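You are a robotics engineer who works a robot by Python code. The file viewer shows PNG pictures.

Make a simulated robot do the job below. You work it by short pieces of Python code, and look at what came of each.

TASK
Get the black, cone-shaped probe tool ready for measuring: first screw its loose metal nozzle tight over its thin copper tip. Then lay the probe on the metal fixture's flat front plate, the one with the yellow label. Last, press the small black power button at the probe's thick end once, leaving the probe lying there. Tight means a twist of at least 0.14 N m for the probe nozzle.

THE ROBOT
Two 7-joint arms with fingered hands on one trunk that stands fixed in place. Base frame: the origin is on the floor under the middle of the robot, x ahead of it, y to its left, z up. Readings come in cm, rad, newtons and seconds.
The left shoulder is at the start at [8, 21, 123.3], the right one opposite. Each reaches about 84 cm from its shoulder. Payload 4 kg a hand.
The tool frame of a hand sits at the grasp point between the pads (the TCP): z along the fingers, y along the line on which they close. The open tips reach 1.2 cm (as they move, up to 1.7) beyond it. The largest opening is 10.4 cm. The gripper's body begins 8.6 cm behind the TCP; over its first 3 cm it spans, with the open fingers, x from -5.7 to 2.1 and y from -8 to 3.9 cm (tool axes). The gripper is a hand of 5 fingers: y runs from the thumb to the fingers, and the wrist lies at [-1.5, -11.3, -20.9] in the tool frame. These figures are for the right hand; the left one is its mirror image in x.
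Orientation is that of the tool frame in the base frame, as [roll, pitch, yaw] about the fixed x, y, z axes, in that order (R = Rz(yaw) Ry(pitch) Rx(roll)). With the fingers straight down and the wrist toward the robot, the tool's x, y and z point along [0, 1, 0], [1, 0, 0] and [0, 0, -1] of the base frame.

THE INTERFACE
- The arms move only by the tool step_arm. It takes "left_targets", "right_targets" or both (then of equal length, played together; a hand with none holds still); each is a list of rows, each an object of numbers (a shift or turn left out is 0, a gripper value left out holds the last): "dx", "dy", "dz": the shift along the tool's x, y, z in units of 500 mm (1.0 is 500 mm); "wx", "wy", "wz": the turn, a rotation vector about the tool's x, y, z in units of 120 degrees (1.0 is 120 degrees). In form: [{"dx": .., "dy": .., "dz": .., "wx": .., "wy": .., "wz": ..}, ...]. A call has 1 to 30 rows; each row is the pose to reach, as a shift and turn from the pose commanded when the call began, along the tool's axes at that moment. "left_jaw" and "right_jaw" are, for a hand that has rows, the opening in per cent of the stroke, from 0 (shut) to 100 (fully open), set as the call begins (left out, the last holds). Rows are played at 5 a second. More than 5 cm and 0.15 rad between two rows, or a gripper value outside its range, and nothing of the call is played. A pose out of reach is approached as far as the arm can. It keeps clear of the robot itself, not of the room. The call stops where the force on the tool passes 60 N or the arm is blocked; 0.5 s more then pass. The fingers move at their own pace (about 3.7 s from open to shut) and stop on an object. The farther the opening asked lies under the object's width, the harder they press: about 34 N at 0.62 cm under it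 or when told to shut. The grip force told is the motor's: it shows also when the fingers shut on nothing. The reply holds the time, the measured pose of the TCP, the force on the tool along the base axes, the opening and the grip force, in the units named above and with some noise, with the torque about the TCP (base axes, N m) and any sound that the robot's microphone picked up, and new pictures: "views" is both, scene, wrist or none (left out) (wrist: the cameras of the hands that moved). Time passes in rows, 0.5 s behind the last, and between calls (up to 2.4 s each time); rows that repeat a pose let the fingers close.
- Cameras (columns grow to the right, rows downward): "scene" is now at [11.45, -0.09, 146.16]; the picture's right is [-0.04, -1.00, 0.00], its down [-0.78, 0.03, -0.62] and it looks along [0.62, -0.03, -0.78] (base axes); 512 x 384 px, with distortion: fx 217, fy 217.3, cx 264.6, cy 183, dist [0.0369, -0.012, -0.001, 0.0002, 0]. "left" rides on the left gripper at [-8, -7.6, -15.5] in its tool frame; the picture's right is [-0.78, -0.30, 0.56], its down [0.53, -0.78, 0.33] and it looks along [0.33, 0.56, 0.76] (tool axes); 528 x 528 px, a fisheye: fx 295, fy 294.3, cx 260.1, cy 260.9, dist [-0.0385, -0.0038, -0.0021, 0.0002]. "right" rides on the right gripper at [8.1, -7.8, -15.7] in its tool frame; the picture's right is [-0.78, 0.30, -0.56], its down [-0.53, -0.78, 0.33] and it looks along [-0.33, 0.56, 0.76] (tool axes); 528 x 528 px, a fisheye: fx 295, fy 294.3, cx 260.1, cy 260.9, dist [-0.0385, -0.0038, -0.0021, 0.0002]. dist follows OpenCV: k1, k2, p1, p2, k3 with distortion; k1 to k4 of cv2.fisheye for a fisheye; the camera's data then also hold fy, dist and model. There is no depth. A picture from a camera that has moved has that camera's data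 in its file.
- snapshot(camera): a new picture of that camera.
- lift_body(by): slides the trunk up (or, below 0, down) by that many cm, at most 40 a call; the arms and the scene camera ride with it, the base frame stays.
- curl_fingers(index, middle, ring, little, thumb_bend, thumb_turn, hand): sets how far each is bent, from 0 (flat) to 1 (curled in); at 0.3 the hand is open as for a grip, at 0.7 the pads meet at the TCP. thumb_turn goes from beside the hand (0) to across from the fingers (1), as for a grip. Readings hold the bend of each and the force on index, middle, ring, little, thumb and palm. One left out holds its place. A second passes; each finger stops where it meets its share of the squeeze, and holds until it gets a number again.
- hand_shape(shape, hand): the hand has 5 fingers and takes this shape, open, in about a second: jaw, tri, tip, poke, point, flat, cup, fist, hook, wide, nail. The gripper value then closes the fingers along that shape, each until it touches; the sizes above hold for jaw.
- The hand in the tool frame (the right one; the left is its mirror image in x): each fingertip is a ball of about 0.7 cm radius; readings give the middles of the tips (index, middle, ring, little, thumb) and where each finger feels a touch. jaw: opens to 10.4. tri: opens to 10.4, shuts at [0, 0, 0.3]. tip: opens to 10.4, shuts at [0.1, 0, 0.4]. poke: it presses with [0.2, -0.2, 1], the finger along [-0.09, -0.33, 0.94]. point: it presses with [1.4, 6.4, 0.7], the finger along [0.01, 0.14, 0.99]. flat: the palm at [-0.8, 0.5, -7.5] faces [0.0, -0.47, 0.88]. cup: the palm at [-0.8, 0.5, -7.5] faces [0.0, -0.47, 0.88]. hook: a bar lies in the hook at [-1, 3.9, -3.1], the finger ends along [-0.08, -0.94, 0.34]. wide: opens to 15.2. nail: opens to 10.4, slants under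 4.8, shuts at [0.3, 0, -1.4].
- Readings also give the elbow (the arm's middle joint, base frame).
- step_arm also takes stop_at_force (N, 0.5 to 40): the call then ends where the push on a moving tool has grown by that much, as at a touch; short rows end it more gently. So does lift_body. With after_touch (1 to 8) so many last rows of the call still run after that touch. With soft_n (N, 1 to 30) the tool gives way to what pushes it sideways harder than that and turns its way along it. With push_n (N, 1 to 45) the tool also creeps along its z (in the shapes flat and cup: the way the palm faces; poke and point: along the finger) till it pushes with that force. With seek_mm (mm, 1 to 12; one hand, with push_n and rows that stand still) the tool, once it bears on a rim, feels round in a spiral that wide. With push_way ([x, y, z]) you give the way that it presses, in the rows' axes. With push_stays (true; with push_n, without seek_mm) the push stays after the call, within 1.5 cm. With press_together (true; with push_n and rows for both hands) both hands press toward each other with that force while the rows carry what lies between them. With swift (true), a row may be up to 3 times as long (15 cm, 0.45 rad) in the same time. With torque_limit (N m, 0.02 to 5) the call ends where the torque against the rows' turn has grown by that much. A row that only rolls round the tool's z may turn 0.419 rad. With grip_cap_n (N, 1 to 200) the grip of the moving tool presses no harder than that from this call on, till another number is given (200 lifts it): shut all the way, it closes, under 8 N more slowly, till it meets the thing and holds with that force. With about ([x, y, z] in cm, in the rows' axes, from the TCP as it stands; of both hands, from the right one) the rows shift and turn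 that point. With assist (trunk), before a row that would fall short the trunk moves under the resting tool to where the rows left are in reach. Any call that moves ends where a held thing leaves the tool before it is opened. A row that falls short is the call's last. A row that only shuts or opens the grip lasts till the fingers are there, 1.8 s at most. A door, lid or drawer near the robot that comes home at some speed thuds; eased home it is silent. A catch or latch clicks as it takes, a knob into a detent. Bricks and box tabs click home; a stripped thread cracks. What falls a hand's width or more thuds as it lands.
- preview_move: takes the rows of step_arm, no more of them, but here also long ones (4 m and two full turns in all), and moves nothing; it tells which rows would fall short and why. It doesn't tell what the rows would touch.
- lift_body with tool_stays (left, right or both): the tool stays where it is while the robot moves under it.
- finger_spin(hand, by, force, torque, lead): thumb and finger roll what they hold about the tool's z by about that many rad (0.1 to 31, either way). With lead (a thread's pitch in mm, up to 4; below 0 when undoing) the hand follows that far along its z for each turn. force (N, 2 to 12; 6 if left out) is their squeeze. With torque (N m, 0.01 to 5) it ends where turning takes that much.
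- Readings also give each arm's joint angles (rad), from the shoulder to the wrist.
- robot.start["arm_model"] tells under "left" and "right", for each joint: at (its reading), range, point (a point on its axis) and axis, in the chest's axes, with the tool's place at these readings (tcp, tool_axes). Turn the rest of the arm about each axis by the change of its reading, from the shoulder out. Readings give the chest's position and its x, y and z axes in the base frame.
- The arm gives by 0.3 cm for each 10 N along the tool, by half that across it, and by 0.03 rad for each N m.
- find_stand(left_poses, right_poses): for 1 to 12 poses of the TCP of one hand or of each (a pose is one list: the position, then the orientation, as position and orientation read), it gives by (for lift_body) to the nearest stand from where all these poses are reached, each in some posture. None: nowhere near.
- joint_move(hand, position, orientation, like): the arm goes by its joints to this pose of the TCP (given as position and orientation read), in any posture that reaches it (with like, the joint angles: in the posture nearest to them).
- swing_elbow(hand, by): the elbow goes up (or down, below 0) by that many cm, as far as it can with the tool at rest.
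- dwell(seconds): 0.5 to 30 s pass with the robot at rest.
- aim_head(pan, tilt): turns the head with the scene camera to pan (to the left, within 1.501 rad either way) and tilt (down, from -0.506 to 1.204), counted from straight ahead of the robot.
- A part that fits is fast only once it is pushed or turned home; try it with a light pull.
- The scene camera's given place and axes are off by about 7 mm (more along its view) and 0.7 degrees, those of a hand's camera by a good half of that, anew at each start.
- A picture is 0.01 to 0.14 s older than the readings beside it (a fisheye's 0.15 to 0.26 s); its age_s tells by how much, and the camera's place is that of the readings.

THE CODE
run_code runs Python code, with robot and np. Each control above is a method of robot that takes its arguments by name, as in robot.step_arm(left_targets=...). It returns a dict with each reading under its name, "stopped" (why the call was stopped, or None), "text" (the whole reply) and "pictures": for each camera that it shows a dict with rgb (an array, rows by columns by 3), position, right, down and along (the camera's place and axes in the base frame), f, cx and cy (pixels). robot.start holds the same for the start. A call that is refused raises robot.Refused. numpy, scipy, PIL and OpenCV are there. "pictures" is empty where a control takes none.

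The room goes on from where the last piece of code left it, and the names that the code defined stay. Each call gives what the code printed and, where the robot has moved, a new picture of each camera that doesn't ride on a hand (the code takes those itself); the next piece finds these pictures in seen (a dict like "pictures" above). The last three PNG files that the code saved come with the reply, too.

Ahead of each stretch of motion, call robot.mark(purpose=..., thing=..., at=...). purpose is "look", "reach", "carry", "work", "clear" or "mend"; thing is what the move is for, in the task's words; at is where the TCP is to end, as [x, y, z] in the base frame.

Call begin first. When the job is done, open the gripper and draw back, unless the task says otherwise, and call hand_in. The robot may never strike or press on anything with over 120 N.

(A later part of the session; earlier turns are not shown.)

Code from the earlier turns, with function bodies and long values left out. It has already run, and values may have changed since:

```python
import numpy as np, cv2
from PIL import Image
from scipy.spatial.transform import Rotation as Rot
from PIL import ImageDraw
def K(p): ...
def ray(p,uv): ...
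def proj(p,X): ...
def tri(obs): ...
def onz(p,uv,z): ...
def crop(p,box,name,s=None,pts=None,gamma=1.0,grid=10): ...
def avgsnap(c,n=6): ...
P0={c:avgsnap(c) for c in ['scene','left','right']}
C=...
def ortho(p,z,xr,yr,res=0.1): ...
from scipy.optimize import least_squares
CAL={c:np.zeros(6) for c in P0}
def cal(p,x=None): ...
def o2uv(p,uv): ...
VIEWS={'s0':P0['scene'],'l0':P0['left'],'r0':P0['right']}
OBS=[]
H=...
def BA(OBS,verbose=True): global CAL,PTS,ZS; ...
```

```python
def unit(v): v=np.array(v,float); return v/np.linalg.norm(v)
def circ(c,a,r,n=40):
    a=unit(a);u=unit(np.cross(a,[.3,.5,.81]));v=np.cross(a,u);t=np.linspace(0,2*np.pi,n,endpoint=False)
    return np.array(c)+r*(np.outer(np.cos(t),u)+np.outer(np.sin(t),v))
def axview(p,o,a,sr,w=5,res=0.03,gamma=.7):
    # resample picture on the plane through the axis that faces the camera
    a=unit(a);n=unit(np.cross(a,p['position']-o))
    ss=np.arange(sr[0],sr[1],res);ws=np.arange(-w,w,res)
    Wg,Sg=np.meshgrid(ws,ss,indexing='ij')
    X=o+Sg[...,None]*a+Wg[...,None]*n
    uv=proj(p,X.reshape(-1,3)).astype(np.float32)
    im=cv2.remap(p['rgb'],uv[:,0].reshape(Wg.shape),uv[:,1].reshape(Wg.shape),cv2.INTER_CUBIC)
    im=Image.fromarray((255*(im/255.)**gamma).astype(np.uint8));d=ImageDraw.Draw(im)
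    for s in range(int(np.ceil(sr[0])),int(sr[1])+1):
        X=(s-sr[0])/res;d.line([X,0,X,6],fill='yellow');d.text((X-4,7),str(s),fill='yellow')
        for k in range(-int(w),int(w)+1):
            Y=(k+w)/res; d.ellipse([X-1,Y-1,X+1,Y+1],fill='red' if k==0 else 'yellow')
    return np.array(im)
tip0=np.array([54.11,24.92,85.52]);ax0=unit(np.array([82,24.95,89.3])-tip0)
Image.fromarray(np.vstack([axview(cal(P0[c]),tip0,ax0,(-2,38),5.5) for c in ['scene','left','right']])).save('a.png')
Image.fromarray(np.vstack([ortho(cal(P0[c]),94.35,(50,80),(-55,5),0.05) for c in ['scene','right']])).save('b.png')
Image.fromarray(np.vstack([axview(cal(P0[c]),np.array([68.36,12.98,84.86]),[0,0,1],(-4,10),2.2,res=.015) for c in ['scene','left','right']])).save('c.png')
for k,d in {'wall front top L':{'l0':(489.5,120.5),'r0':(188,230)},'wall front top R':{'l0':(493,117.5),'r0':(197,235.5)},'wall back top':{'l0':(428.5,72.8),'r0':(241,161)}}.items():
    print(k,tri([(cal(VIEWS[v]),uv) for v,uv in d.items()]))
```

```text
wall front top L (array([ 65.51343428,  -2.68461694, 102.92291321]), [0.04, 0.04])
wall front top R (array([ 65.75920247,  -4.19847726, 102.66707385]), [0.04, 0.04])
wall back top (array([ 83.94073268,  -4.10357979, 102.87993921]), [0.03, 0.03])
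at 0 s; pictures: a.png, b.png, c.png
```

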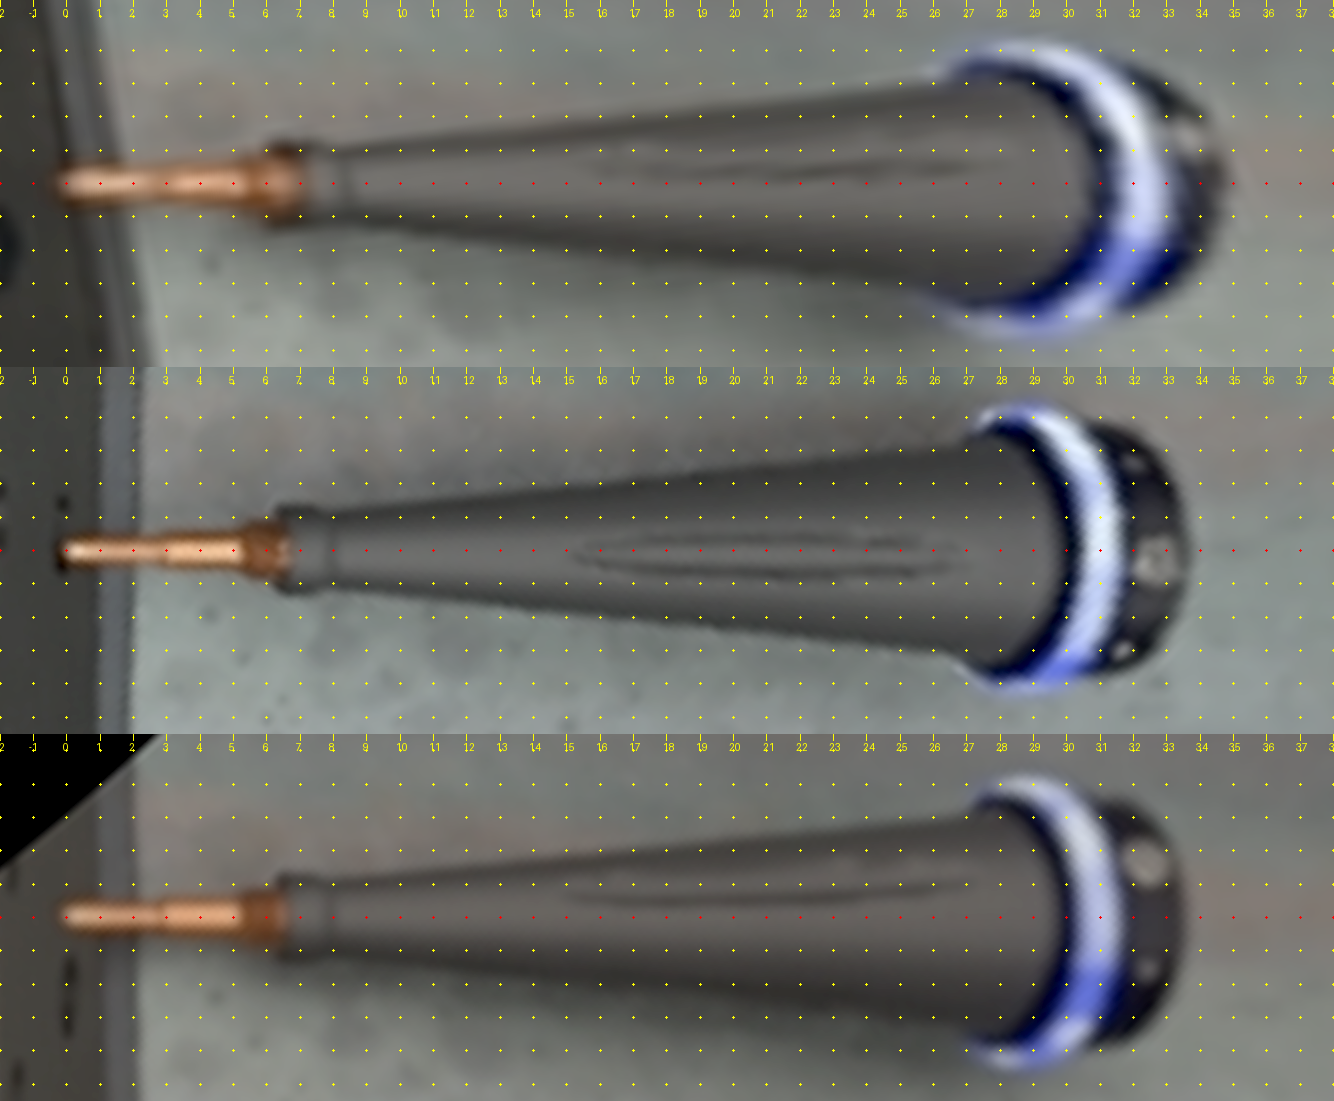

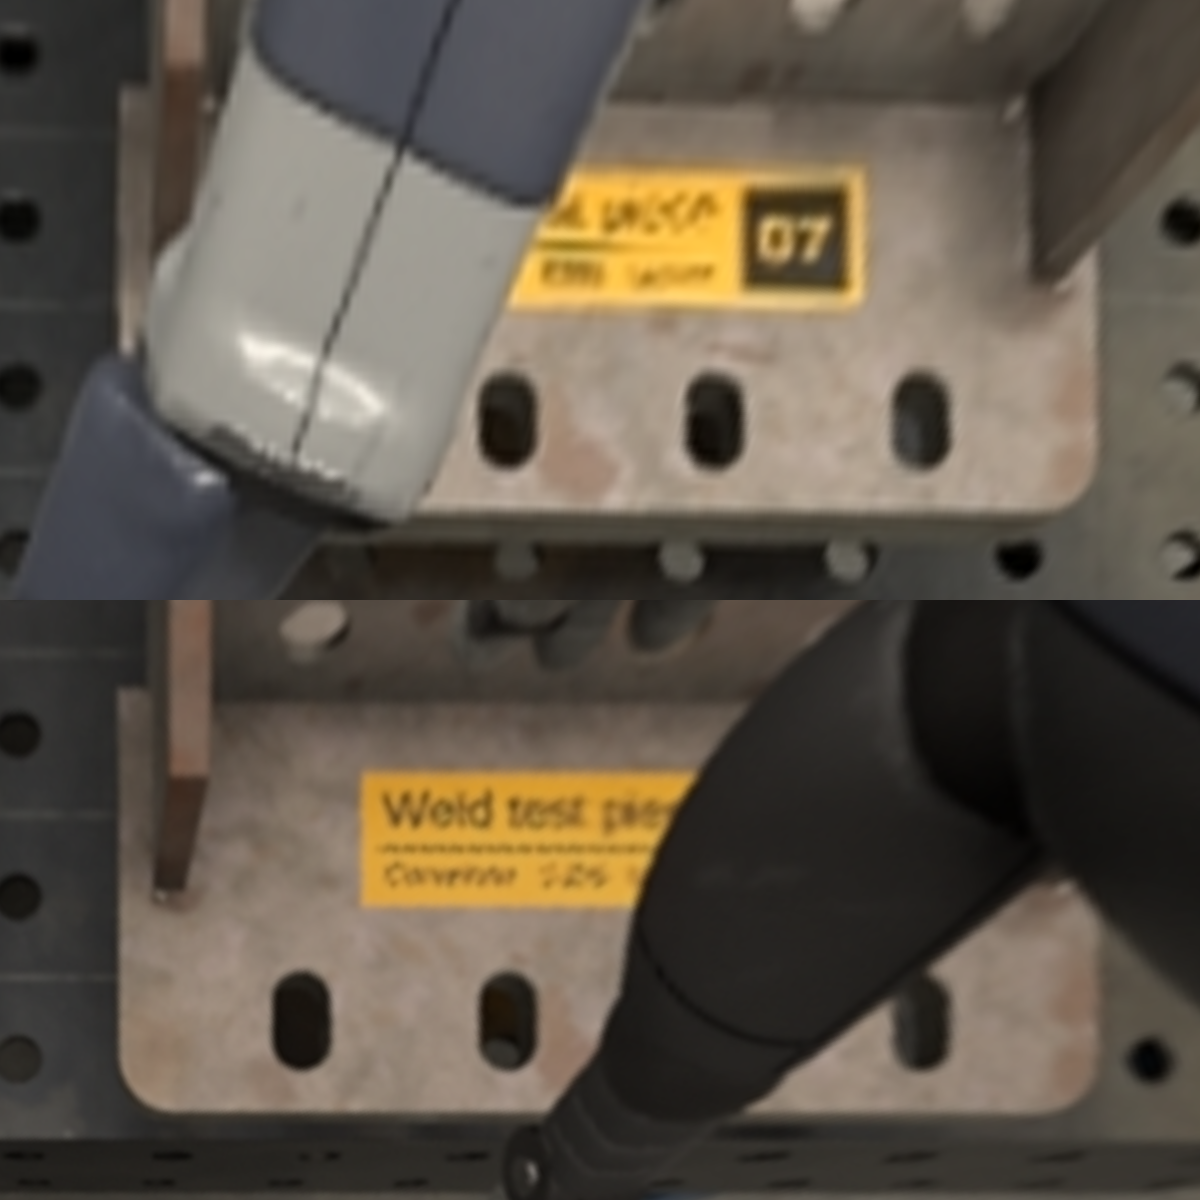

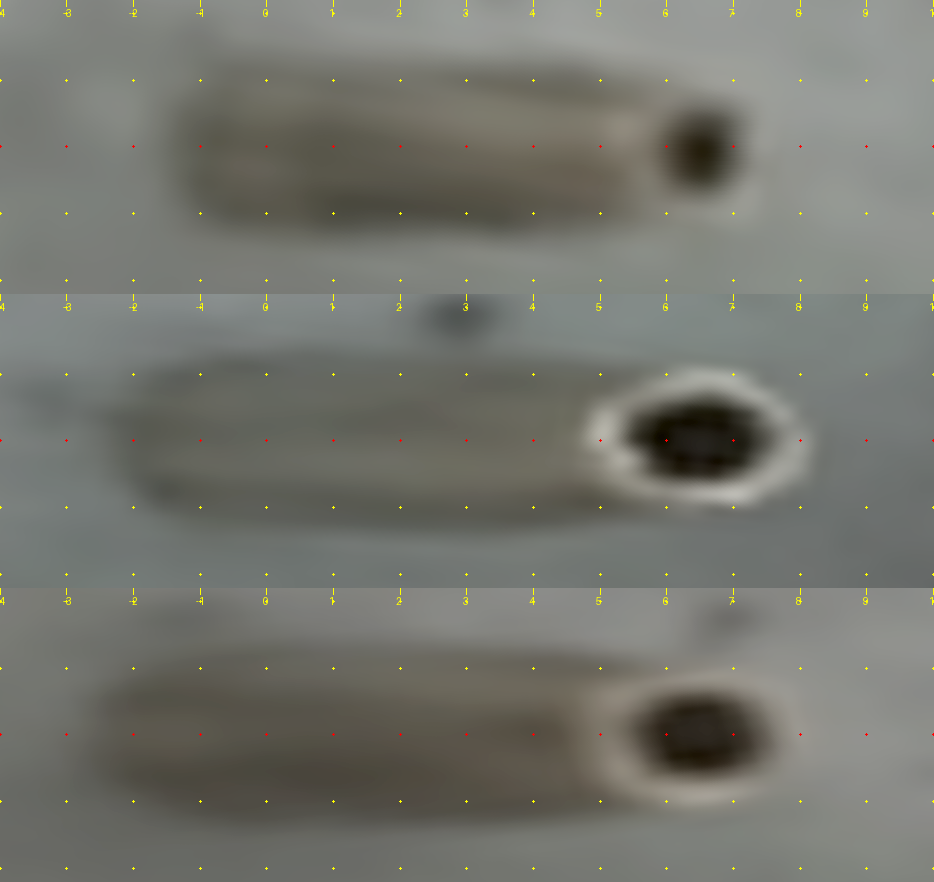

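```python
AM=robot.start['arm_model']; LAST=dict(robot.start)
def fk(h,q,ch):
    m=AM[h];R=np.eye(3);t=np.zeros(3);pts=[]
    for i in range(7):
        p=np.array(m['point'][i]);a=unit(m['axis'][i]);Ri=Rot.from_rotvec(a*(q[i]-m['at'][i])).as_matrix()
        pts.append(R@p+t+ch); t=R@(p-Ri@p)+t;R=R@Ri
    return R@np.array(m['tcp'])+t+ch,R@np.array(m['tool_axes']).T,np.array(pts)
def ik(h,p,R,q0,ch):
    lo,hi=np.array(AM[h]['range']).T; q0=np.clip(q0,lo+1e-3,hi-1e-3)
    def f(q):
        pp,RR,_=fk(h,q,ch);return np.r_[pp-p,30*Rot.from_matrix(RR@R.T).as_rotvec(),.15*(q-q0)]
    s=least_squares(f,q0,bounds=(lo,hi));return s.x,np.linalg.norm(s.fun[:6])
def Ryz(y,z):
    z=unit(z);y=np.array(y,float);y=unit(y-z*(y@z));return np.stack([np.cross(y,z),y,z],1)
def RZ(d): return Rot.from_euler('z',d,degrees=True).as_matrix()
def eul(R): return Rot.from_matrix(R).as_euler('xyz')
def pose(r,h): return np.array(r[h+'_position'],float),Rot.from_euler('xyz',r[h+'_orientation']).as_matrix()
t=np.radians(31.7)
Rg=Ryz([0,1,0],[np.sin(t),0,-np.cos(t)]); pg=tip0+22*ax0
Rup=Rot.align_vectors([[0,0,-1]],[ax0])[0].as_matrix()@Rg
Rn=Ryz(RZ(30)@[1,0,0],[0,0,-1])
for dz in [-6]:
    ch=np.array([.33,.26,123.3+dz])
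    q=np.array(AM['left']['at'])
    q,e=ik('left',pg,Rg,q,ch);print('pick',q.round(2),round(e,2),fk('left',q,ch)[2][[3,5]].round(1).tolist())
    for yaw in [-120,-135,-150,-165,-180]:
        q2,e=ik('left',np.array([61.5,13,94]),RZ(yaw)@Rup,q,ch);print('work',yaw,q2.round(2),round(e,2),fk('left',q2,ch)[2][[3,5]].round(1).tolist(),'cam',(np.array([61.5,13,94])+RZ(yaw)@Rup@[-8,-7.6,-15.5]).round(1))
    q2,e=ik('left',np.array([64.5,-27.8,98]),RZ(-90)@Rg,q,ch);print('place',q2.round(2),round(e,2),fk('left',q2,ch)[2][[3,5]].round(1).tolist())
    q=np.array(AM['right']['at'])
    for yaw in [10,20,30,40]:
        q,e=ik('right',np.array([68.4,13,89.5]),RZ(yaw-30)@Rn,q,ch);print('noz',yaw,q.round(2),round(e,2),fk('right',q,ch)[2][[3,5]].round(1).tolist())
    for z in [122,114]:
      for yaw in [70,50,30,0,-20]:
        q2,e=ik('right',np.array([61.5,13,z]),RZ(yaw-30)@Rn,q,ch);print('rwork',z,yaw,q2.round(2),round(e,2),fk('right',q2,ch)[2][[3,5]].round(1).tolist())
```

```text
pick [ 0.08  1.23 -1.04  0.48  0.14 -1.32  2.23] 0.0 [[35.8, 24.9, 106.6], [63.6, 13.6, 105.5]]
work -120 [ 0.2   1.54 -2.04  1.49  0.34 -1.49  0.73] 0.0 [[37.0, 28.9, 117.5], [42.4, 2.6, 103.9]] cam [46.2  1.7 93. ]
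work -135 [ 0.31  1.68 -2.2   1.66  0.24 -1.24  0.84] 0.0 [[35.8, 31.5, 121.9], [40.4, 7.9, 103.9]] cam [43.8  6.  93. ]
work -150 [ 0.39  1.8  -2.36  1.75  0.   -0.96  1.02] 0.0 [[34.1, 33.3, 125.8], [39.8, 13.5, 103.9]] cam [42.6 10.9 93. ]
work -165 [ 0.52  1.84 -2.42  1.75 -0.43 -0.71  1.25] 0.0 [[32.1, 36.3, 127.0], [40.7, 19.1, 103.9]] cam [42.7 15.8 93. ]
work -180 [ 0.68  1.8  -2.37  1.66 -1.13 -0.47  1.69] 0.0 [[29.6, 40.3, 125.6], [43.0, 24.3, 103.9]] cam [44.1 20.6 93. ]
place [-0.54  1.4  -0.86  0.38  0.64 -0.86  1.08] 0.0 [[34.0, 7.3, 111.1], [53.1, -15.5, 115.0]]
noz 10 [-0.65  1.31  0.62  0.33 -0.8  -0.97  0.35] 0.01 [[30.1, -2.7, 108.2], [57.5, 9.5, 110.4]]
noz 20 [-0.63  1.3   0.67  0.37 -0.69 -0.96  0.07] 0.0 [[30.3, -3.1, 108.0], [58.2, 7.7, 110.4]]
noz 30 [-0.6   1.32  0.72  0.35 -0.58 -0.95 -0.19] 0.0 [[30.9, -3.7, 108.4], [59.3, 6.0, 110.4]]
noz 40 [-0.54  1.35  0.76  0.27 -0.49 -0.95 -0.42] 0.0 [[32.1, -4.7, 109.5], [60.7, 4.6, 110.4]]
rwork 122 70 [-0.43  1.99  0.85  0.03 -0.41 -1.52 -0.72] 1.21 [[32.7, -7.8, 128.3], [57.7, 1.2, 142.3]]
rwork 122 50 [-0.56  1.93  0.73  0.24 -0.52 -1.52 -0.42] 0.0 [[31.5, -4.5, 126.4], [55.4, 3.3, 142.9]]
rwork 122 30 [-0.68  1.86  0.62  0.41 -0.67 -1.54 -0.11] 0.0 [[30.0, -1.7, 124.5], [52.4, 6.0, 142.9]]
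rwork 122 0 [-0.72  1.91  0.46  0.25 -0.86 -1.57  0.49] 0.0 [[29.2, -1.3, 125.6], [50.1, 11.5, 142.9]]
rwork 122 -20 [-0.72  1.98  0.36  0.03 -0.91 -1.62  0.91] 1.19 [[28.8, -1.9, 127.7], [49.3, 14.6, 142.3]]
rwork 114 70 [-0.54  1.76  0.81  0.32 -0.38 -1.56 -0.83] 0.0 [[32.7, -4.4, 121.8], [59.0, 1.8, 134.9]]
rwork 114 50 [-0.68  1.66  0.72  0.61 -0.5  -1.56 -0.54] 0.0 [[30.5, -1.0, 118.6], [55.4, 3.3, 134.9]]
rwork 114 30 [-0.77  1.62  0.66  0.71 -0.67 -1.53 -0.21] 0.0 [[28.7, 0.9, 117.2], [52.4, 6.0, 134.9]]
rwork 114 0 [-0.82  1.63  0.53  0.61 -0.91 -1.55  0.39] 0.0 [[27.9, 1.6, 117.3], [50.2, 11.5, 134.9]]
rwork 114 -20 [-0.78  1.72  0.41  0.33 -0.98 -1.62  0.85] 0.0 [[28.7, 0.7, 120.2], [50.3, 15.5, 134.9]]
at 0 s; pictures: none, as the robot has not moved
```

```python
from scipy.spatial.transform import Slerp
from math import comb
CMD={h:pose(robot.start,h) for h in ['left','right']}
def show(r,hs=('left','right')):
    print('t',r.get('time_s'),'stopped',r['stopped'])
    for h in hs:
        print(h,r[h+'_position'],r[h+'_orientation'],'F',r[h+'_contact_force'],'T',r[h+'_wrist_torque'],'w',r[h+'_width'],'g',r[h+'_gripper_force'],'ff',r[h+'_finger forces'],'q',r[h+'_joint angles'],'elb',r[h+'_elbow'])
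def upd(r,sync=()):
    global LAST; LAST=r
    for h in sync: CMD[h]=pose(r,h)
    return r
def ease(n,a=.3):
    t=np.arange(1,n+1)/n;v=1/(1-a)
    return np.where(t<a,v*t*t/(2*a),np.where(t>1-a,1-v*(1-t)**2/(2*a),v*(t-a/2)))
def path(h,p,R,n,ctrl=(),start=None):
    p0,R0=CMD[h] if start is None else start
    R=R0 if R is None else R
    cp=np.array([p0,*ctrl,p],float);m=len(cp)-1;sl=Slerp([0,1],Rot.from_matrix([R0,R]))
    return [(sum(comb(m,k)*s**k*(1-s)**(m-k)*cp[k] for k in range(m+1)),sl(min(s,1)).as_matrix()) for s in ease(n)]
def rows(h,ps):
    p0,R0=CMD[h];out=[]
    for p,R in ps:
        d=R0.T@(p-p0)/50;w=Rot.from_matrix(R0.T@R).as_rotvec()/np.radians(120)
        out.append(dict(zip(['dx','dy','dz','wx','wy','wz'],map(float,np.r_[d,w]))))
    return out
def go(left=None,right=None,preview=False,**kw):
    a={h+'_targets':rows(h,ps) for h,ps in [('left',left),('right',right)] if ps is not None}
    if preview: return robot.preview_move(**a)['text']
    r=robot.step_arm(**a,**kw);upd(r)
    for h,ps in [('left',left),('right',right)]:
        if ps is not None:
            CMD[h]=ps[-1] if (not r['stopped'] and 'push_n' not in kw and 'soft_n' not in kw) else pose(r,h)
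            p,R=pose(r,h);print(h,'err',(p-ps[-1][0]).round(2),Rot.from_matrix(R@ps[-1][1].T).as_rotvec().round(3))
    return r
noz=np.array([68.36,12.98,84.86])
Rn=Ryz(RZ(25)@[1,0,0],[0,0,-1])
robot.mark(purpose='reach',thing='metal nozzle',at=[68.4,13.0,89.5])
r=upd(robot.lift_body(by=-6),sync=('left','right'));show(r);print(r['chest position'])
r=upd(robot.hand_shape(shape='tip',hand='right'));print(r['text'])
L=path('left',[68,43,104],Rg,18,ctrl=[[58,44,116]]);Rr=path('right',[68.36,12.98,97],Rn,18,ctrl=[[66,13,110]])
print(go(L,Rr,preview=True))
```

```text
t 1.3 stopped None
left [47.52, 38.21, 119.98] [-3.139, 0.001, 1.57] F [0.2, -0.1, -0.9] T [-0.02, 0.02, 0.02] w 10.38 g 0.1 ff [0.1, 0.0, 0.0, 0.1, 0.0, 0.1] q [0.991, 1.539, -0.49, 1.499, 1.129, -2.018, 0.195] elb [23.5, 46.96, 114.44]
right [51.13, -7.61, 115.04] [-3.139, 0.0, 1.568] F [-0.2, -1.1, 0.0] T [0.02, 0.0, -0.01] w 10.36 g 0.0 ff [0.0, 0.0, 0.1, 0.0, 0.0, 0.1] q [-0.778, 1.379, 0.518, 1.627, -0.916, -2.016, -0.309] elb [27.92, 0.17, 109.9]
[0.24, 0.15, 117.37]
time_s: 2.2
left_position: [47.56, 38.26, 119.95]
left_orientation: [-3.137, 0.001, 1.57]
left_contact_force: [0.1, 0.4, 0.3]
left_wrist_torque: [-0.01, -0.01, -0.01]
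left_width: 10.38
left_gripper_force: 0.0
left_shape: jaw
left_bend: [0.3, 0.3, 0.3, 0.3, 0.3, 0.97]
left_finger forces: [0.0, 0.0, 0.1, 0.0, 0.0, 0.1]
left_fingertips: [[-0.52, 5.74, 0.34], [1.11, 5.86, 0.41], [2.82, 5.98, -0.04], [4.3, 5.69, -1.87], [0.02, -5.89, 0.16]]
left_joint angles: [0.991, 1.538, -0.49, 1.497, 1.127, -2.016, 0.194]
left_elbow: [23.5, 46.96, 114.44]
right_position: [51.06, -7.83, 114.83]
right_orientation: [-3.139, 0.0, 1.568]
right_contact_force: [0.3, 0.0, -0.5]
right_wrist_torque: [0.01, 0.01, 0.01]
right_width: 10.31
right_gripper_force: 0.1
right_shape: tip
right_bend: [0.31, 0.9, 0.92, 0.92, 0.3, 0.97]
right_finger forces: [0.1, 0.0, 0.1, 0.1, 0.0, 0.0]
right_fingertips: [[0.13, 5.76, 0.23], [-0.92, -0.36, -4.25], [-2.44, -0.81, -5.05], [-3.6, -0.87, -5.44], [-0.08, -5.84, 0.14]]
right_joint angles: [-0.78, 1.377, 0.518, 1.627, -0.916, -2.014, -0.307]
right_elbow: [27.9, 0.27, 109.96]
trunk travel left (down, up): [-54.8, 29.2]
chest position: [0.24, 0.16, 117.37]
chest axes: [[1.0, 0.0, -0.0026], [0.0, 1.0, -0.0016], [0.0026, 0.0016, 1.0]]
head pan, tilt: [-0.04, 0.899]
every row is in reach
left fingertips at the last pose, as now bent (base frame): [[68.7, 48.8, 104.2], [67.3, 48.9, 103.2], [65.7, 49.0, 102.7], [63.4, 48.7, 103.5], [68.2, 37.1, 104.0]]
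right fingertips at the last pose, as now bent (base frame): [[73.4, 15.3, 96.7], [68.2, 11.8, 101.2], [68.5, 10.2, 102.0], [68.8, 9.1, 102.5], [62.8, 10.3, 96.8]]
at 2 s; pictures: scene
```

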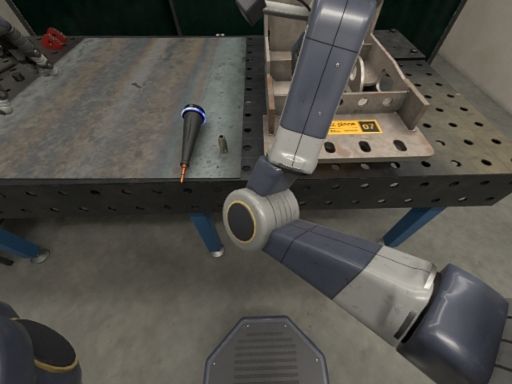

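```python
def snap(c,name,n=6):
    p=avgsnap(c,n);p['cam']=c;VIEWS[name]=p;return p
snap('scene','s1')
rr=[robot.snapshot(camera='right') for _ in range(3)]
print(rr[0].keys(),[x['pictures']['right']['position'] for x in rr],[x['pictures']['right']['along'] for x in rr])
r=go(L,Rr,right_jaw=50,left_jaw=85);show(r);print(r['right_fingertips'],r['left_fingertips'],r['chest position'])
for c,n in [('scene','s2'),('left','l2'),('right','r2')]: snap(c,n)
crop(VIEWS['l2'],(0,0,528,528),'a.png',s=2,gamma=.8,grid=50)
crop(VIEWS['r2'],(0,0,528,528),'b.png',s=2,gamma=.8,grid=50,pts=proj(cal(VIEWS['r2']),np.vstack([circ(noz,[0,0,1],1.3,12),PTS[('free','noz_top')],PTS[('free','tip')],PTS[('free','button')]])))
```

```text
dict_keys(['stopped', 'text', 'taken', 'pictures']) [array([ 43.24,   0.45, 130.54]), array([ 43.24,   0.45, 130.54]), array([ 43.24,   0.45, 130.54])] [array([ 0.554 , -0.3354, -0.762 ]), array([ 0.554 , -0.3354, -0.762 ]), array([ 0.554 , -0.3354, -0.762 ])]
left err [0.24 0.11 0.15] [ 0.006 -0.004  0.001]
right err [-0.06 -0.28  0.05] [-0.003 -0.005  0.001]
t 7.1 stopped None
left [68.24, 43.11, 104.15] [3.135, 0.557, 3.139] F [0.3, -1.1, -0.1] T [0.01, -0.02, -0.04] w 8.86 g 0.1 ff [0.0, 0.0, 0.0, 0.1, 0.0, 0.0] q [0.658, 1.306, -0.932, 1.121, 0.244, -1.607, 1.831] elb [29.82, 39.65, 108.45]
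right [68.3, 12.7, 97.05] [3.138, 0.005, 2.008] F [0.5, 0.3, -0.6] T [-0.01, 0.0, 0.02] w 5.1 g 0.1 ff [0.1, 0.0, 0.0, 0.0, 0.0, 0.1] q [-0.677, 1.407, 0.784, 0.501, -0.717, -1.115, -0.122] elb [30.1, -1.45, 110.8]
[[0.0, 3.34, 0.34], [-0.87, -0.43, -4.74], [-2.5, -0.65, -5.47], [-3.58, -0.83, -6.14], [-0.03, -3.39, 0.31]] [[-0.6, 5.12, 0.34], [1.12, 4.98, 0.4], [2.7, 5.21, -0.03], [4.33, 5.2, -1.57], [-0.07, -5.16, 0.31]] [0.46, 0.21, 117.34]
at 7 s; pictures: scene, a.png, b.png
```

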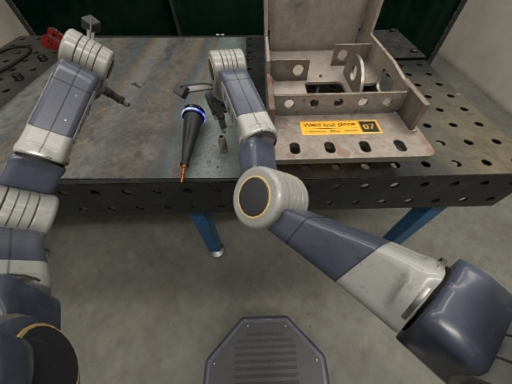

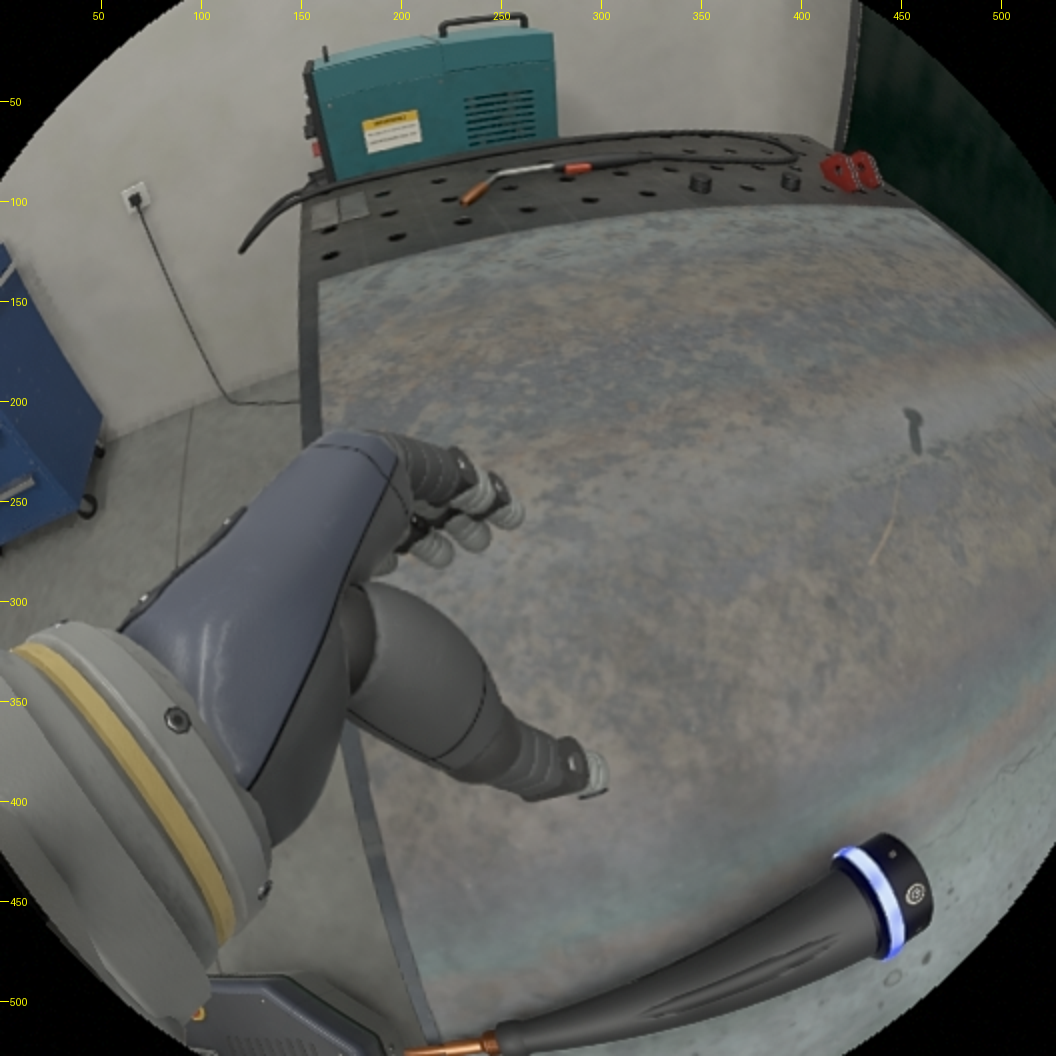

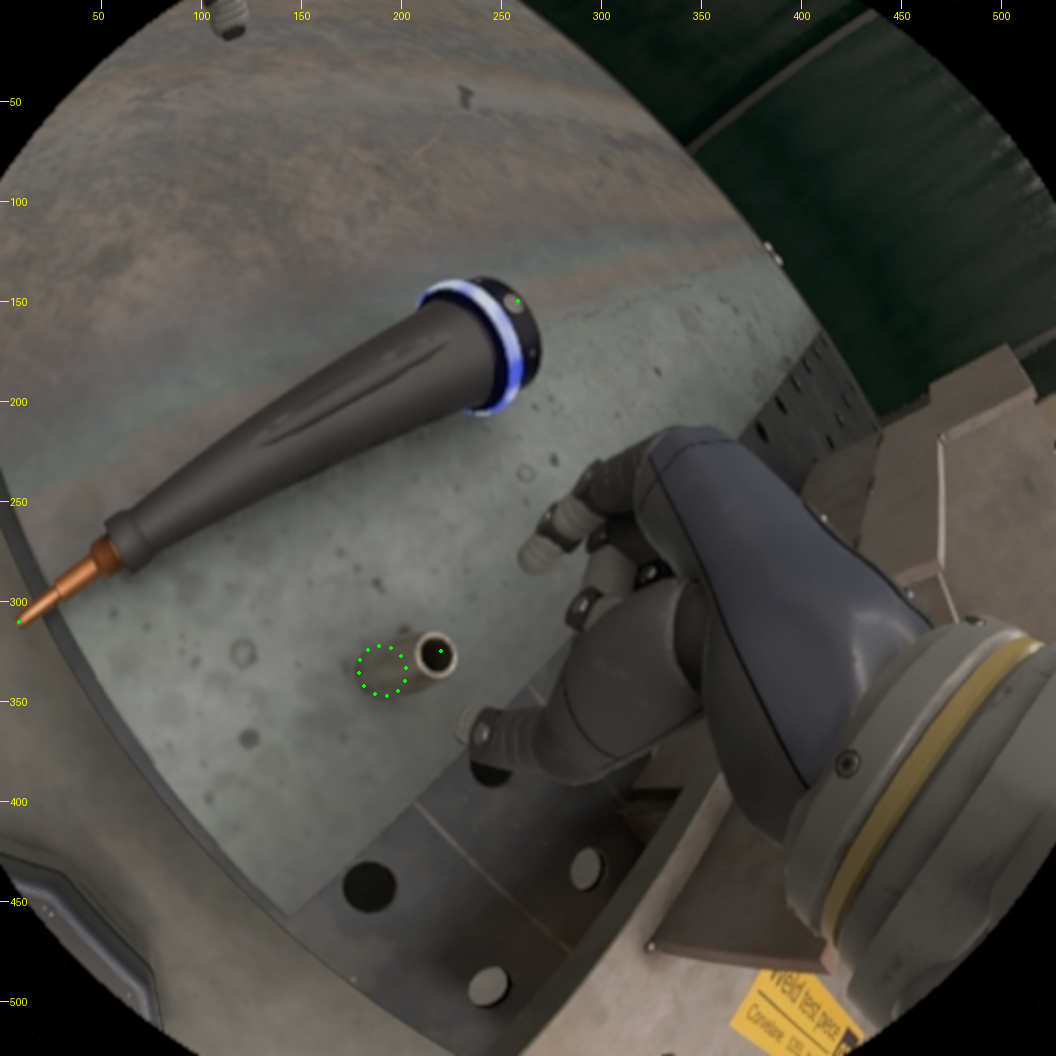

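```python
crop(VIEWS['l2'],(405,405,485,505),'a.png',gamma=.6)
crop(VIEWS['r2'],(195,125,295,250),'b.png',gamma=.6)
crop(VIEWS['r2'],(0,240,250,400),'c.png',gamma=.7,s=5)
for h in ['left','right']:
    p,R,_=fk(h,LAST[h+'_joint angles'],np.zeros(3));A=np.array(LAST['chest axes']).T
    print(h,A@p+np.array([.32,.2,117.35]),LAST[h+'_position'],CMD[h][0])
```

```text
left [ 67.75582818  42.83773065 104.54300109] [68.24, 43.11, 104.15] [ 68.  43. 104.]
right [67.9078535  12.59199365 97.32771982] [68.3, 12.7, 97.05] [68.36 12.98 97.  ]
at 7 s; pictures: a.png, b.png, c.png
```

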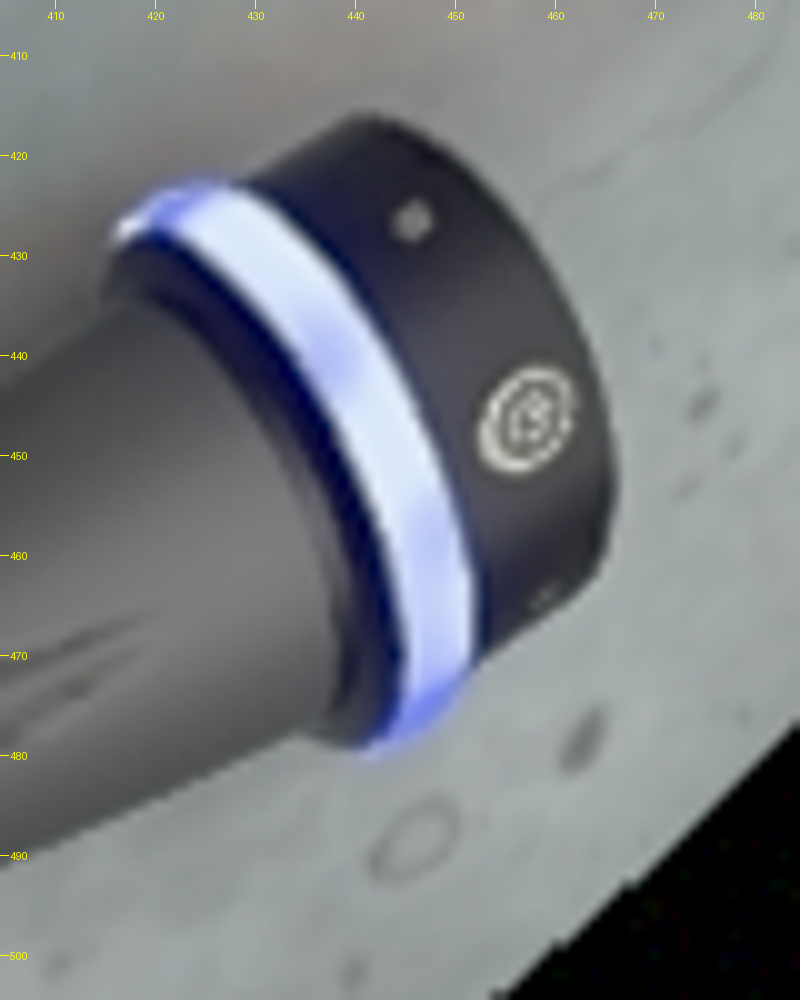

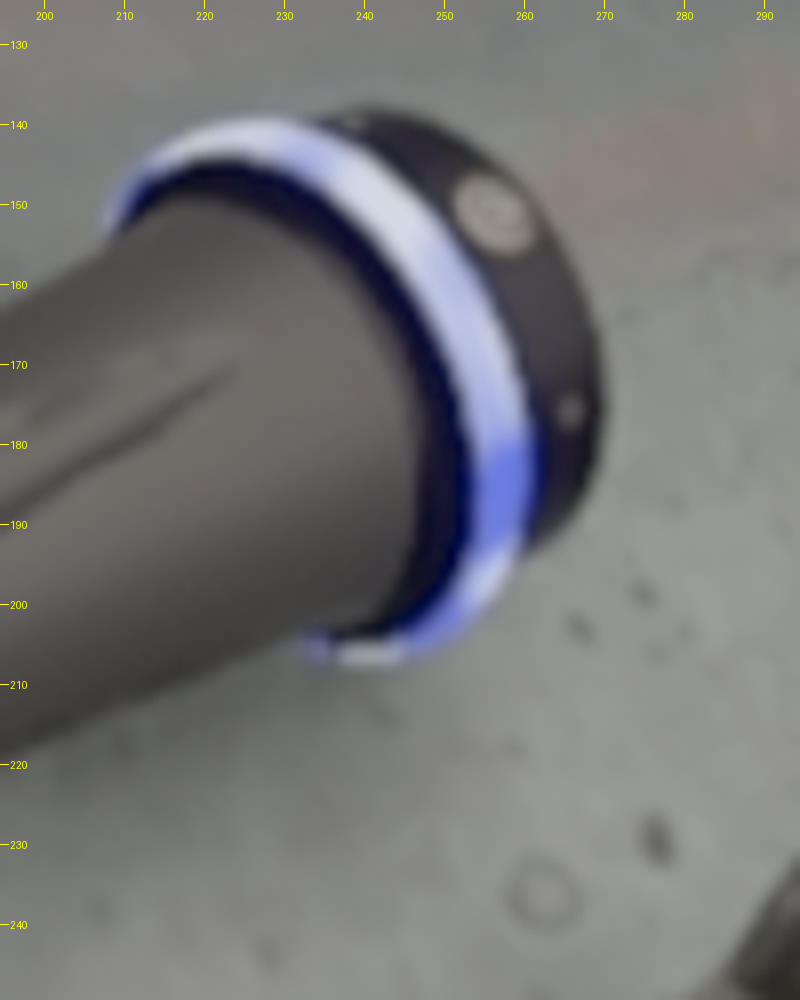

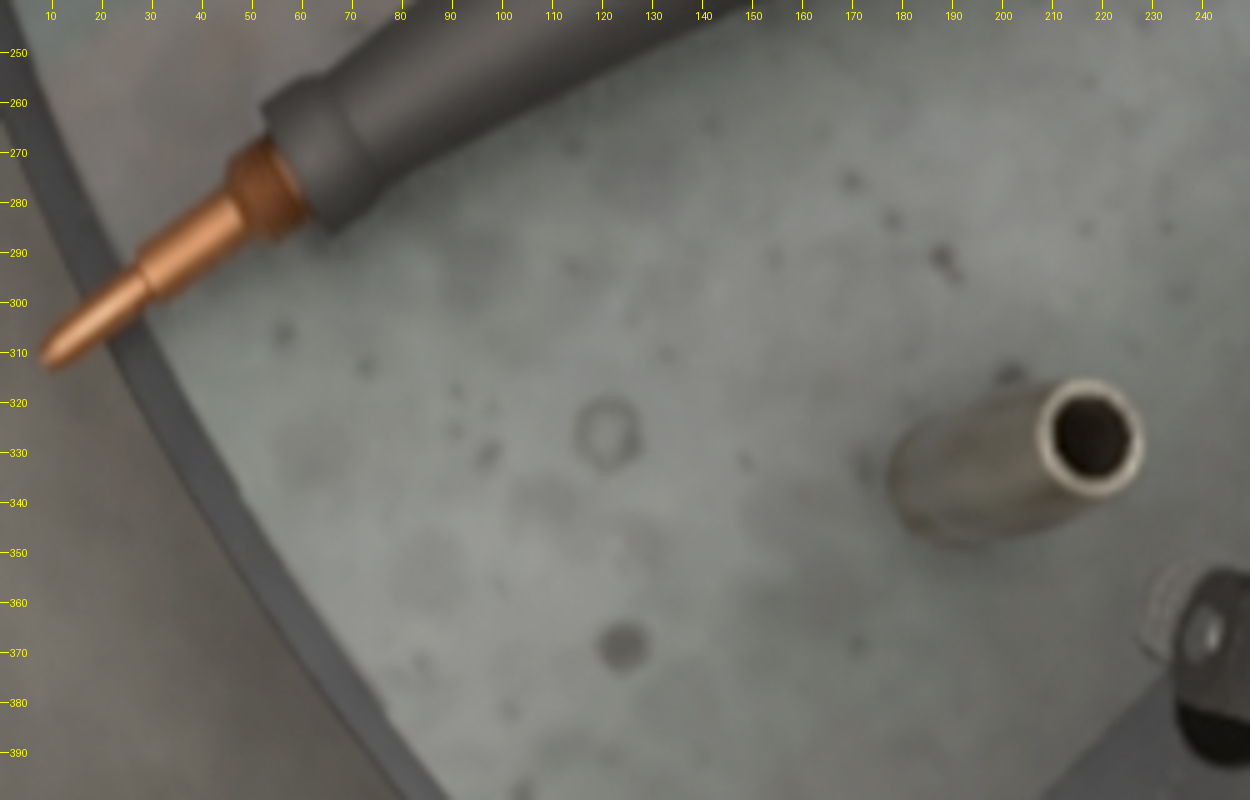

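```python
for vn,d in {'r2':{('free','button'):(256.2,151.1),('free','noz_top'):(217.5,326.9),('free','tip'):(9.3,311.2),('sheet','mark'):(121.2,326.4),('sheet','spot'):(124.2,368.8),('sheet','mark2'):(262.4,236.3),('sheet','spot2'):(276.6,229.6),('hole',(0,0)):(184.3,443),('free','weld'):(324.8,473)},
 'l2':{('free','button'):(457.4,446.2),('sheet','mark2'):(446,488.5),('sheet','spot2'):(462.8,478.5)}}.items():
    for k,uv in d.items(): OBS.append((vn,k,np.array(uv),0.5))
def cal(p,x=None,dv=None):
    x=CAL[p['cam']] if x is None else x
    dv=p.get('dv',np.zeros(6)) if dv is None else dv
    R=np.stack([p['right'],p['down'],p['along']],1)
    U,_,Vt=np.linalg.svd(R);R=Rot.from_rotvec(dv[3:]).as_matrix()@U@Vt
    q=dict(p); q['position']=p['position']+R@x[:3]+dv[:3]
    R=R@Rot.from_rotvec(x[3:]).as_matrix()
    q['right'],q['down'],q['along']=R.T
    return q
def BA(OBS,verbose=True):
    global ZS,PTS
    keys=sorted({o[1] for o in OBS if o[1][0]!='hole'},key=str)
    vns=sorted({o[0] for o in OBS}); by={v:[o for o in OBS if o[0]==v] for v in vns}
    x0=list(np.concatenate([CAL[c] for c in ['scene','left','right']]))+[ZS,60.3,5,84.2,0,10.]
    vi={}
    for v in vns: vi[v]=len(x0);x0+=list(VIEWS[v].get('dv',np.zeros(6)))
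    idx={}
    for k in keys:
        ob=[(cal(VIEWS[o[0]]),o[2]) for o in OBS if o[1]==k]
        idx[k]=len(x0)
        x0+=list(onz(*ob[-1],x0[18])[:2]) if k[0]=='sheet' else list(tri(ob)[0])
    x0=np.array(x0)
    def pt(x,k):
        if k[0]=='sheet': return [x[idx[k]],x[idx[k]+1],x[18]]
        if k[0]=='free': return x[idx[k]:idx[k]+3]
        i,j=k[1];a=x[22];s=x[23]
        return [x[19]+s*(i*np.cos(a)+j*np.sin(a)),x[20]+s*(i*np.sin(a)-j*np.cos(a)),x[21]]
    ci={'scene':0,'left':6,'right':12}
    sig=np.array([.45,.45,.8]+[.008]*3+([.25,.25,.4]+[.0045]*3)*2)
    def res(x):
        r=[x[:18]/sig,[(x[23]-10)/.03]]
        for v in vns:
            p=VIEWS[v];dv=x[vi[v]:vi[v]+6];q=cal(p,x[ci[p['cam']]:ci[p['cam']]+6],dv)
            r.append(dv/np.array([.1]*3+[.001]*3))
            e=(proj(q,[pt(x,o[1]) for o in by[v]])-np.array([o[2] for o in by[v]]))/np.array([o[3] for o in by[v]])[:,None]
            e=e.ravel(); r.append(e/(1+e*e/4)**.25)
        return np.concatenate(r)
    s=least_squares(res,x0,x_scale='jac',max_nfev=12);x=s.x
    cov=np.linalg.pinv(s.jac.T@s.jac);sd=np.sqrt(np.diag(cov))
    for c in ci:
        CAL[c]=x[ci[c]:ci[c]+6].copy()
        if verbose: print(c,CAL[c][:3].round(2),np.degrees(CAL[c][3:]).round(2),'sd',sd[ci[c]:ci[c]+3].round(2),np.degrees(sd[ci[c]+3:ci[c]+6]).round(2))
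    for v in vns:
        VIEWS[v]['dv']=x[vi[v]:vi[v]+6].copy()
        if verbose: print(v,VIEWS[v]['dv'][:3].round(2),VIEWS[v]['dv'][3:].round(4))
    ZS=x[18];PTS={k:np.array(pt(x,k)) for k in keys}
    print('zs,grid',x[18:24].round(3),sd[18:24].round(3),'rms',np.sqrt(np.mean(s.fun[19:]**2)).round(2),len(OBS))
    for k in keys:
        if k[0]=='free' and verbose: print(k[1],PTS[k].round(2),sd[idx[k]:idx[k]+3].round(2))
np.set_printoptions(suppress=True,linewidth=150)
BA(OBS,False)
def patch(v,c,half,z):
    g=ortho(cal(VIEWS[v]),z,(c[0]-half-.05,c[0]+half),(c[1]-half-.05,c[1]+half),.1).astype(np.float32).mean(2)
    if g.min()<25: return None
    return cv2.GaussianBlur(g,(0,0),2)-cv2.GaussianBlur(g,(0,0),10)
def match(v,ref,c,z,thr=.72):
    a=patch(ref,c,4,z);b=patch(v,c,4,z)
    if a is None or b is None: return None
    m=cv2.matchTemplate(b,a[10:-10,10:-10],cv2.TM_CCOEFF_NORMED);i,j=np.unravel_index(m.argmax(),m.shape)
    if m.max()<thr or min(i,j)==0 or max(i,j)>=m.shape[0]-1: return None
    sub=lambda a,b,c:.5*(a-c)/(a-2*b+c)
    di=i-10+sub(*m[i-1:i+2,j]);dj=j-10+sub(*m[i,j-1:j+2])
    return proj(cal(VIEWS[v]),[c[0]-di*.1,c[1]-dj*.1,z])[0]
AUTO=[]
for x in np.arange(61,125,8):
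    for y in np.arange(12,85,8):
        k=('sheet',(x,y));ob=[]
        for v in ['s0','s1','s2','r0','r2','l2']:
            uv=match(v,'l0',(x,y),ZS)
            if uv is not None: ob.append((v,k,uv,.35))
        if len(ob)>=2: AUTO+=ob+[('l0',k,proj(cal(VIEWS['l0']),[x,y,ZS])[0],.35)]
from collections import Counter
print(Counter(o[0] for o in AUTO))
BA(OBS+AUTO)
```

```text
zs,grid [84.693 60.331  4.896 84.187  0.002 10.015] [0.312 0.179 0.164 0.301 0.003 0.026] rms 0.27 72
Counter({'s0': 42, 'l0': 42, 's1': 40, 'r2': 33, 'r0': 31, 's2': 26, 'l2': 23})
scene [-0.2   0.66  1.11] [-0.61 -0.51 -0.42] sd [0.19 0.18 0.25] [0.07 0.1  0.12]
left [ 0.03 -0.09 -0.5 ] [ 0.01  0.08 -0.22] sd [0.12 0.12 0.23] [0.09 0.09 0.13]
right [ 0.   -0.07 -0.13] [0.17 0.11 0.21] sd [0.16 0.13 0.22] [0.1  0.08 0.12]
l0 [ 0.01 -0.03  0.05] [-0.0004 -0.0001  0.    ]
l2 [ 0.   -0.01 -0.03] [-0.0001  0.0003  0.0001]
r0 [-0.06  0.03 -0.07] [-0.0002  0.0007  0.001 ]
r2 [0.07 0.01 0.08] [ 0.0006 -0.0008 -0.0011]
s0 [-0.   -0.01 -0.02] [0.     0.0001 0.0001]
s1 [-0.    0.01 -0.01] [-0. -0.  0.]
s2 [-0.01  0.   -0.  ] [0.0001 0.0001 0.0001]
zs,grid [84.774 60.297  4.98  84.289  0.002 10.013] [0.259 0.16  0.131 0.263 0.003 0.024] rms 0.23 309
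button [83.53 25.05 93.28] [0.17 0.13 0.26]
lab1 [ 71.4  -13.04  94.42] [0.35 0.26 0.49]
lab2 [ 64.66 -12.98  94.46] [0.3  0.26 0.48]
noz_top [68.28 13.01 91.45] [0.17 0.13 0.29]
pc [75.53 -0.87 94.38] [0.3  0.18 0.38]
slot2 [ 58.91 -20.27  94.44] [0.31 0.29 0.54]
tip [54.14 24.99 85.28] [0.13 0.12 0.29]
weld [65.21 -2.99 94.5 ] [0.18 0.17 0.28]
at 7 s; pictures: none, as the robot has not moved
```

```python
def toolcam(name,h):
    # camera of a hand expressed in that hand's tool frame
    sg=1 if h=='right' else -1
    p=VIEWS[name];P_,R_=p['tcp'];q=cal(p,dv=np.zeros(6))
    q['position']=R_.T@(q['position']-P_)
    for k in ['right','down','along']: q[k]=R_.T@q[k]
    return q
VIEWS['r2']['tcp']=pose(LAST,'right');VIEWS['l2']['tcp']=pose(LAST,'left')
def snap(c,name,n=6):
    p=avgsnap(c,n);p['cam']=c;p['read']=LAST
    if c!='scene': p['tcp']=pose(LAST,c)
    VIEWS[name]=p;return p
def planeview(p,o,a,b,ar,br,res=.02,gamma=.6):
    ss=np.arange(ar[0],ar[1],res);ws=np.arange(br[0],br[1],res)
    Wg,Sg=np.meshgrid(ws,ss,indexing='ij')
    X=np.array(o)+Sg[...,None]*np.array(a)+Wg[...,None]*np.array(b)
    uv=proj(p,X.reshape(-1,3)).astype(np.float32)
    im=cv2.remap(p['rgb'],uv[:,0].reshape(Wg.shape),uv[:,1].reshape(Wg.shape),cv2.INTER_CUBIC)
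    im=Image.fromarray((255*(im/255.)**gamma).astype(np.uint8));d=ImageDraw.Draw(im)
    for s in range(int(np.ceil(ar[0])),int(ar[1])+1):
        X=(s-ar[0])/res;d.text((X-4,3),str(s),fill='yellow')
        for k in range(int(np.ceil(br[0])),int(br[1])+1):
            Y=(k-br[0])/res; d.ellipse([X-1,Y-1,X+1,Y+1],fill='red' if k==0 or s==0 else 'yellow');d.text((3,Y-5),str(k),fill='yellow')
    return im
q=toolcam('r2','right');print(q['position'],toolcam('l2','left')['position'])
planeview(q,[-.9,0,0],[0,1,0],[0,0,1],(-8,8),(-10,3)).save('a.png')
noz=np.array([68.28,13.01,84.78])
Image.fromarray(axview(cal(VIEWS['r2']),noz,[0,0,1],(-4,10),2.2,res=.012)).save('b.png')
```

```text
[  8.32048789  -7.87668777 -15.81589152] [ -8.23449025  -7.99372664 -15.92775435]
at 7 s; pictures: a.png, b.png
```

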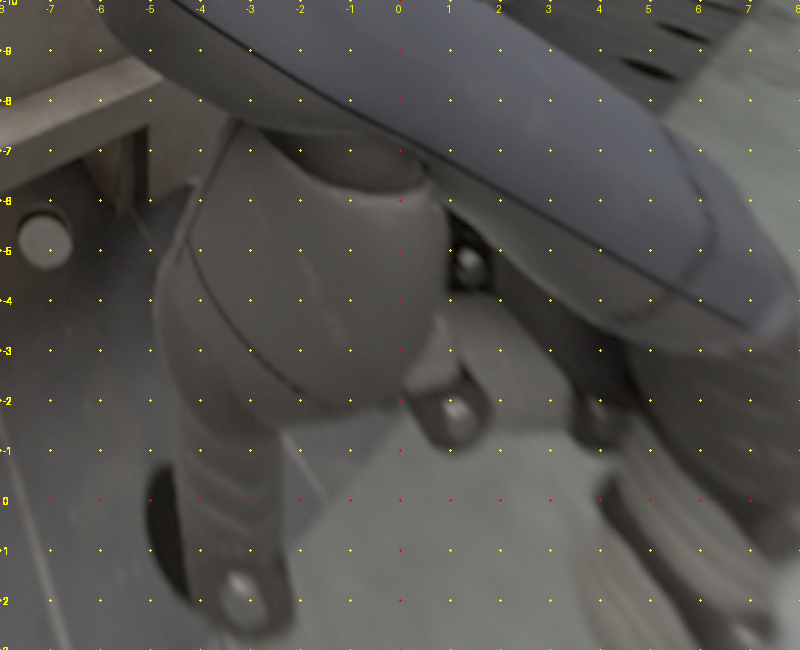

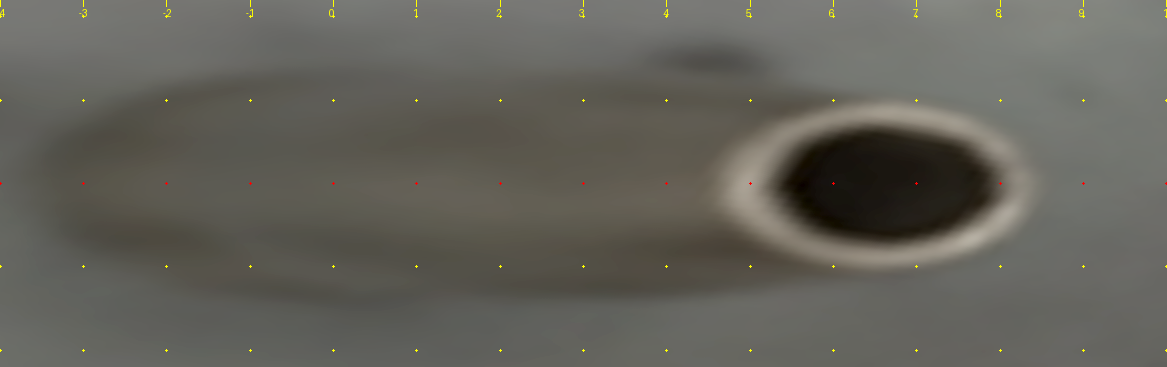

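```python
print(LAST['right_bend'])
for n,h,rd in [('r0','right',robot.start),('l0','left',robot.start),('r2','right',LAST),('l2','left',LAST)]:
    P_,R_=pose(rd,h);p=VIEWS[n];print(n,(R_.T@(p['position']-P_)).round(2),(R_.T@p['along']).round(4),(R_.T@p['right']).round(4))
def sph(q,c,r=.7,n=24): return circ(c,np.array(c)-q['position'],r,n)
crop(VIEWS['r2'],(215,250,345,400),'a.png',gamma=.7,pts=proj(q,np.vstack([sph(q,c) for c in LAST['right_fingertips']])))
ql=toolcam('l2','left')
crop(VIEWS['l2'],(170,220,320,410),'b.png',gamma=.7,pts=proj(ql,np.vstack([sph(ql,c) for c in LAST['left_fingertips']])))
```

```text
[0.5, 0.93, 0.95, 0.96, 0.51, 1.0]
r0 [  8.25  -7.78 -15.68] [-0.3343  0.5584  0.7594] [-0.775   0.2956 -0.5586]
l0 [ -8.14  -7.55 -15.44] [0.3339 0.5569 0.7605] [-0.7758 -0.2959  0.5573]
r2 [  8.24  -7.85 -15.69] [-0.3336  0.5563  0.7611] [-0.7763  0.2961 -0.5567]
l2 [ -7.99  -7.78 -15.54] [0.3338 0.555  0.762 ] [-0.7754 -0.2979  0.5567]
at 7 s; pictures: a.png, b.png
```

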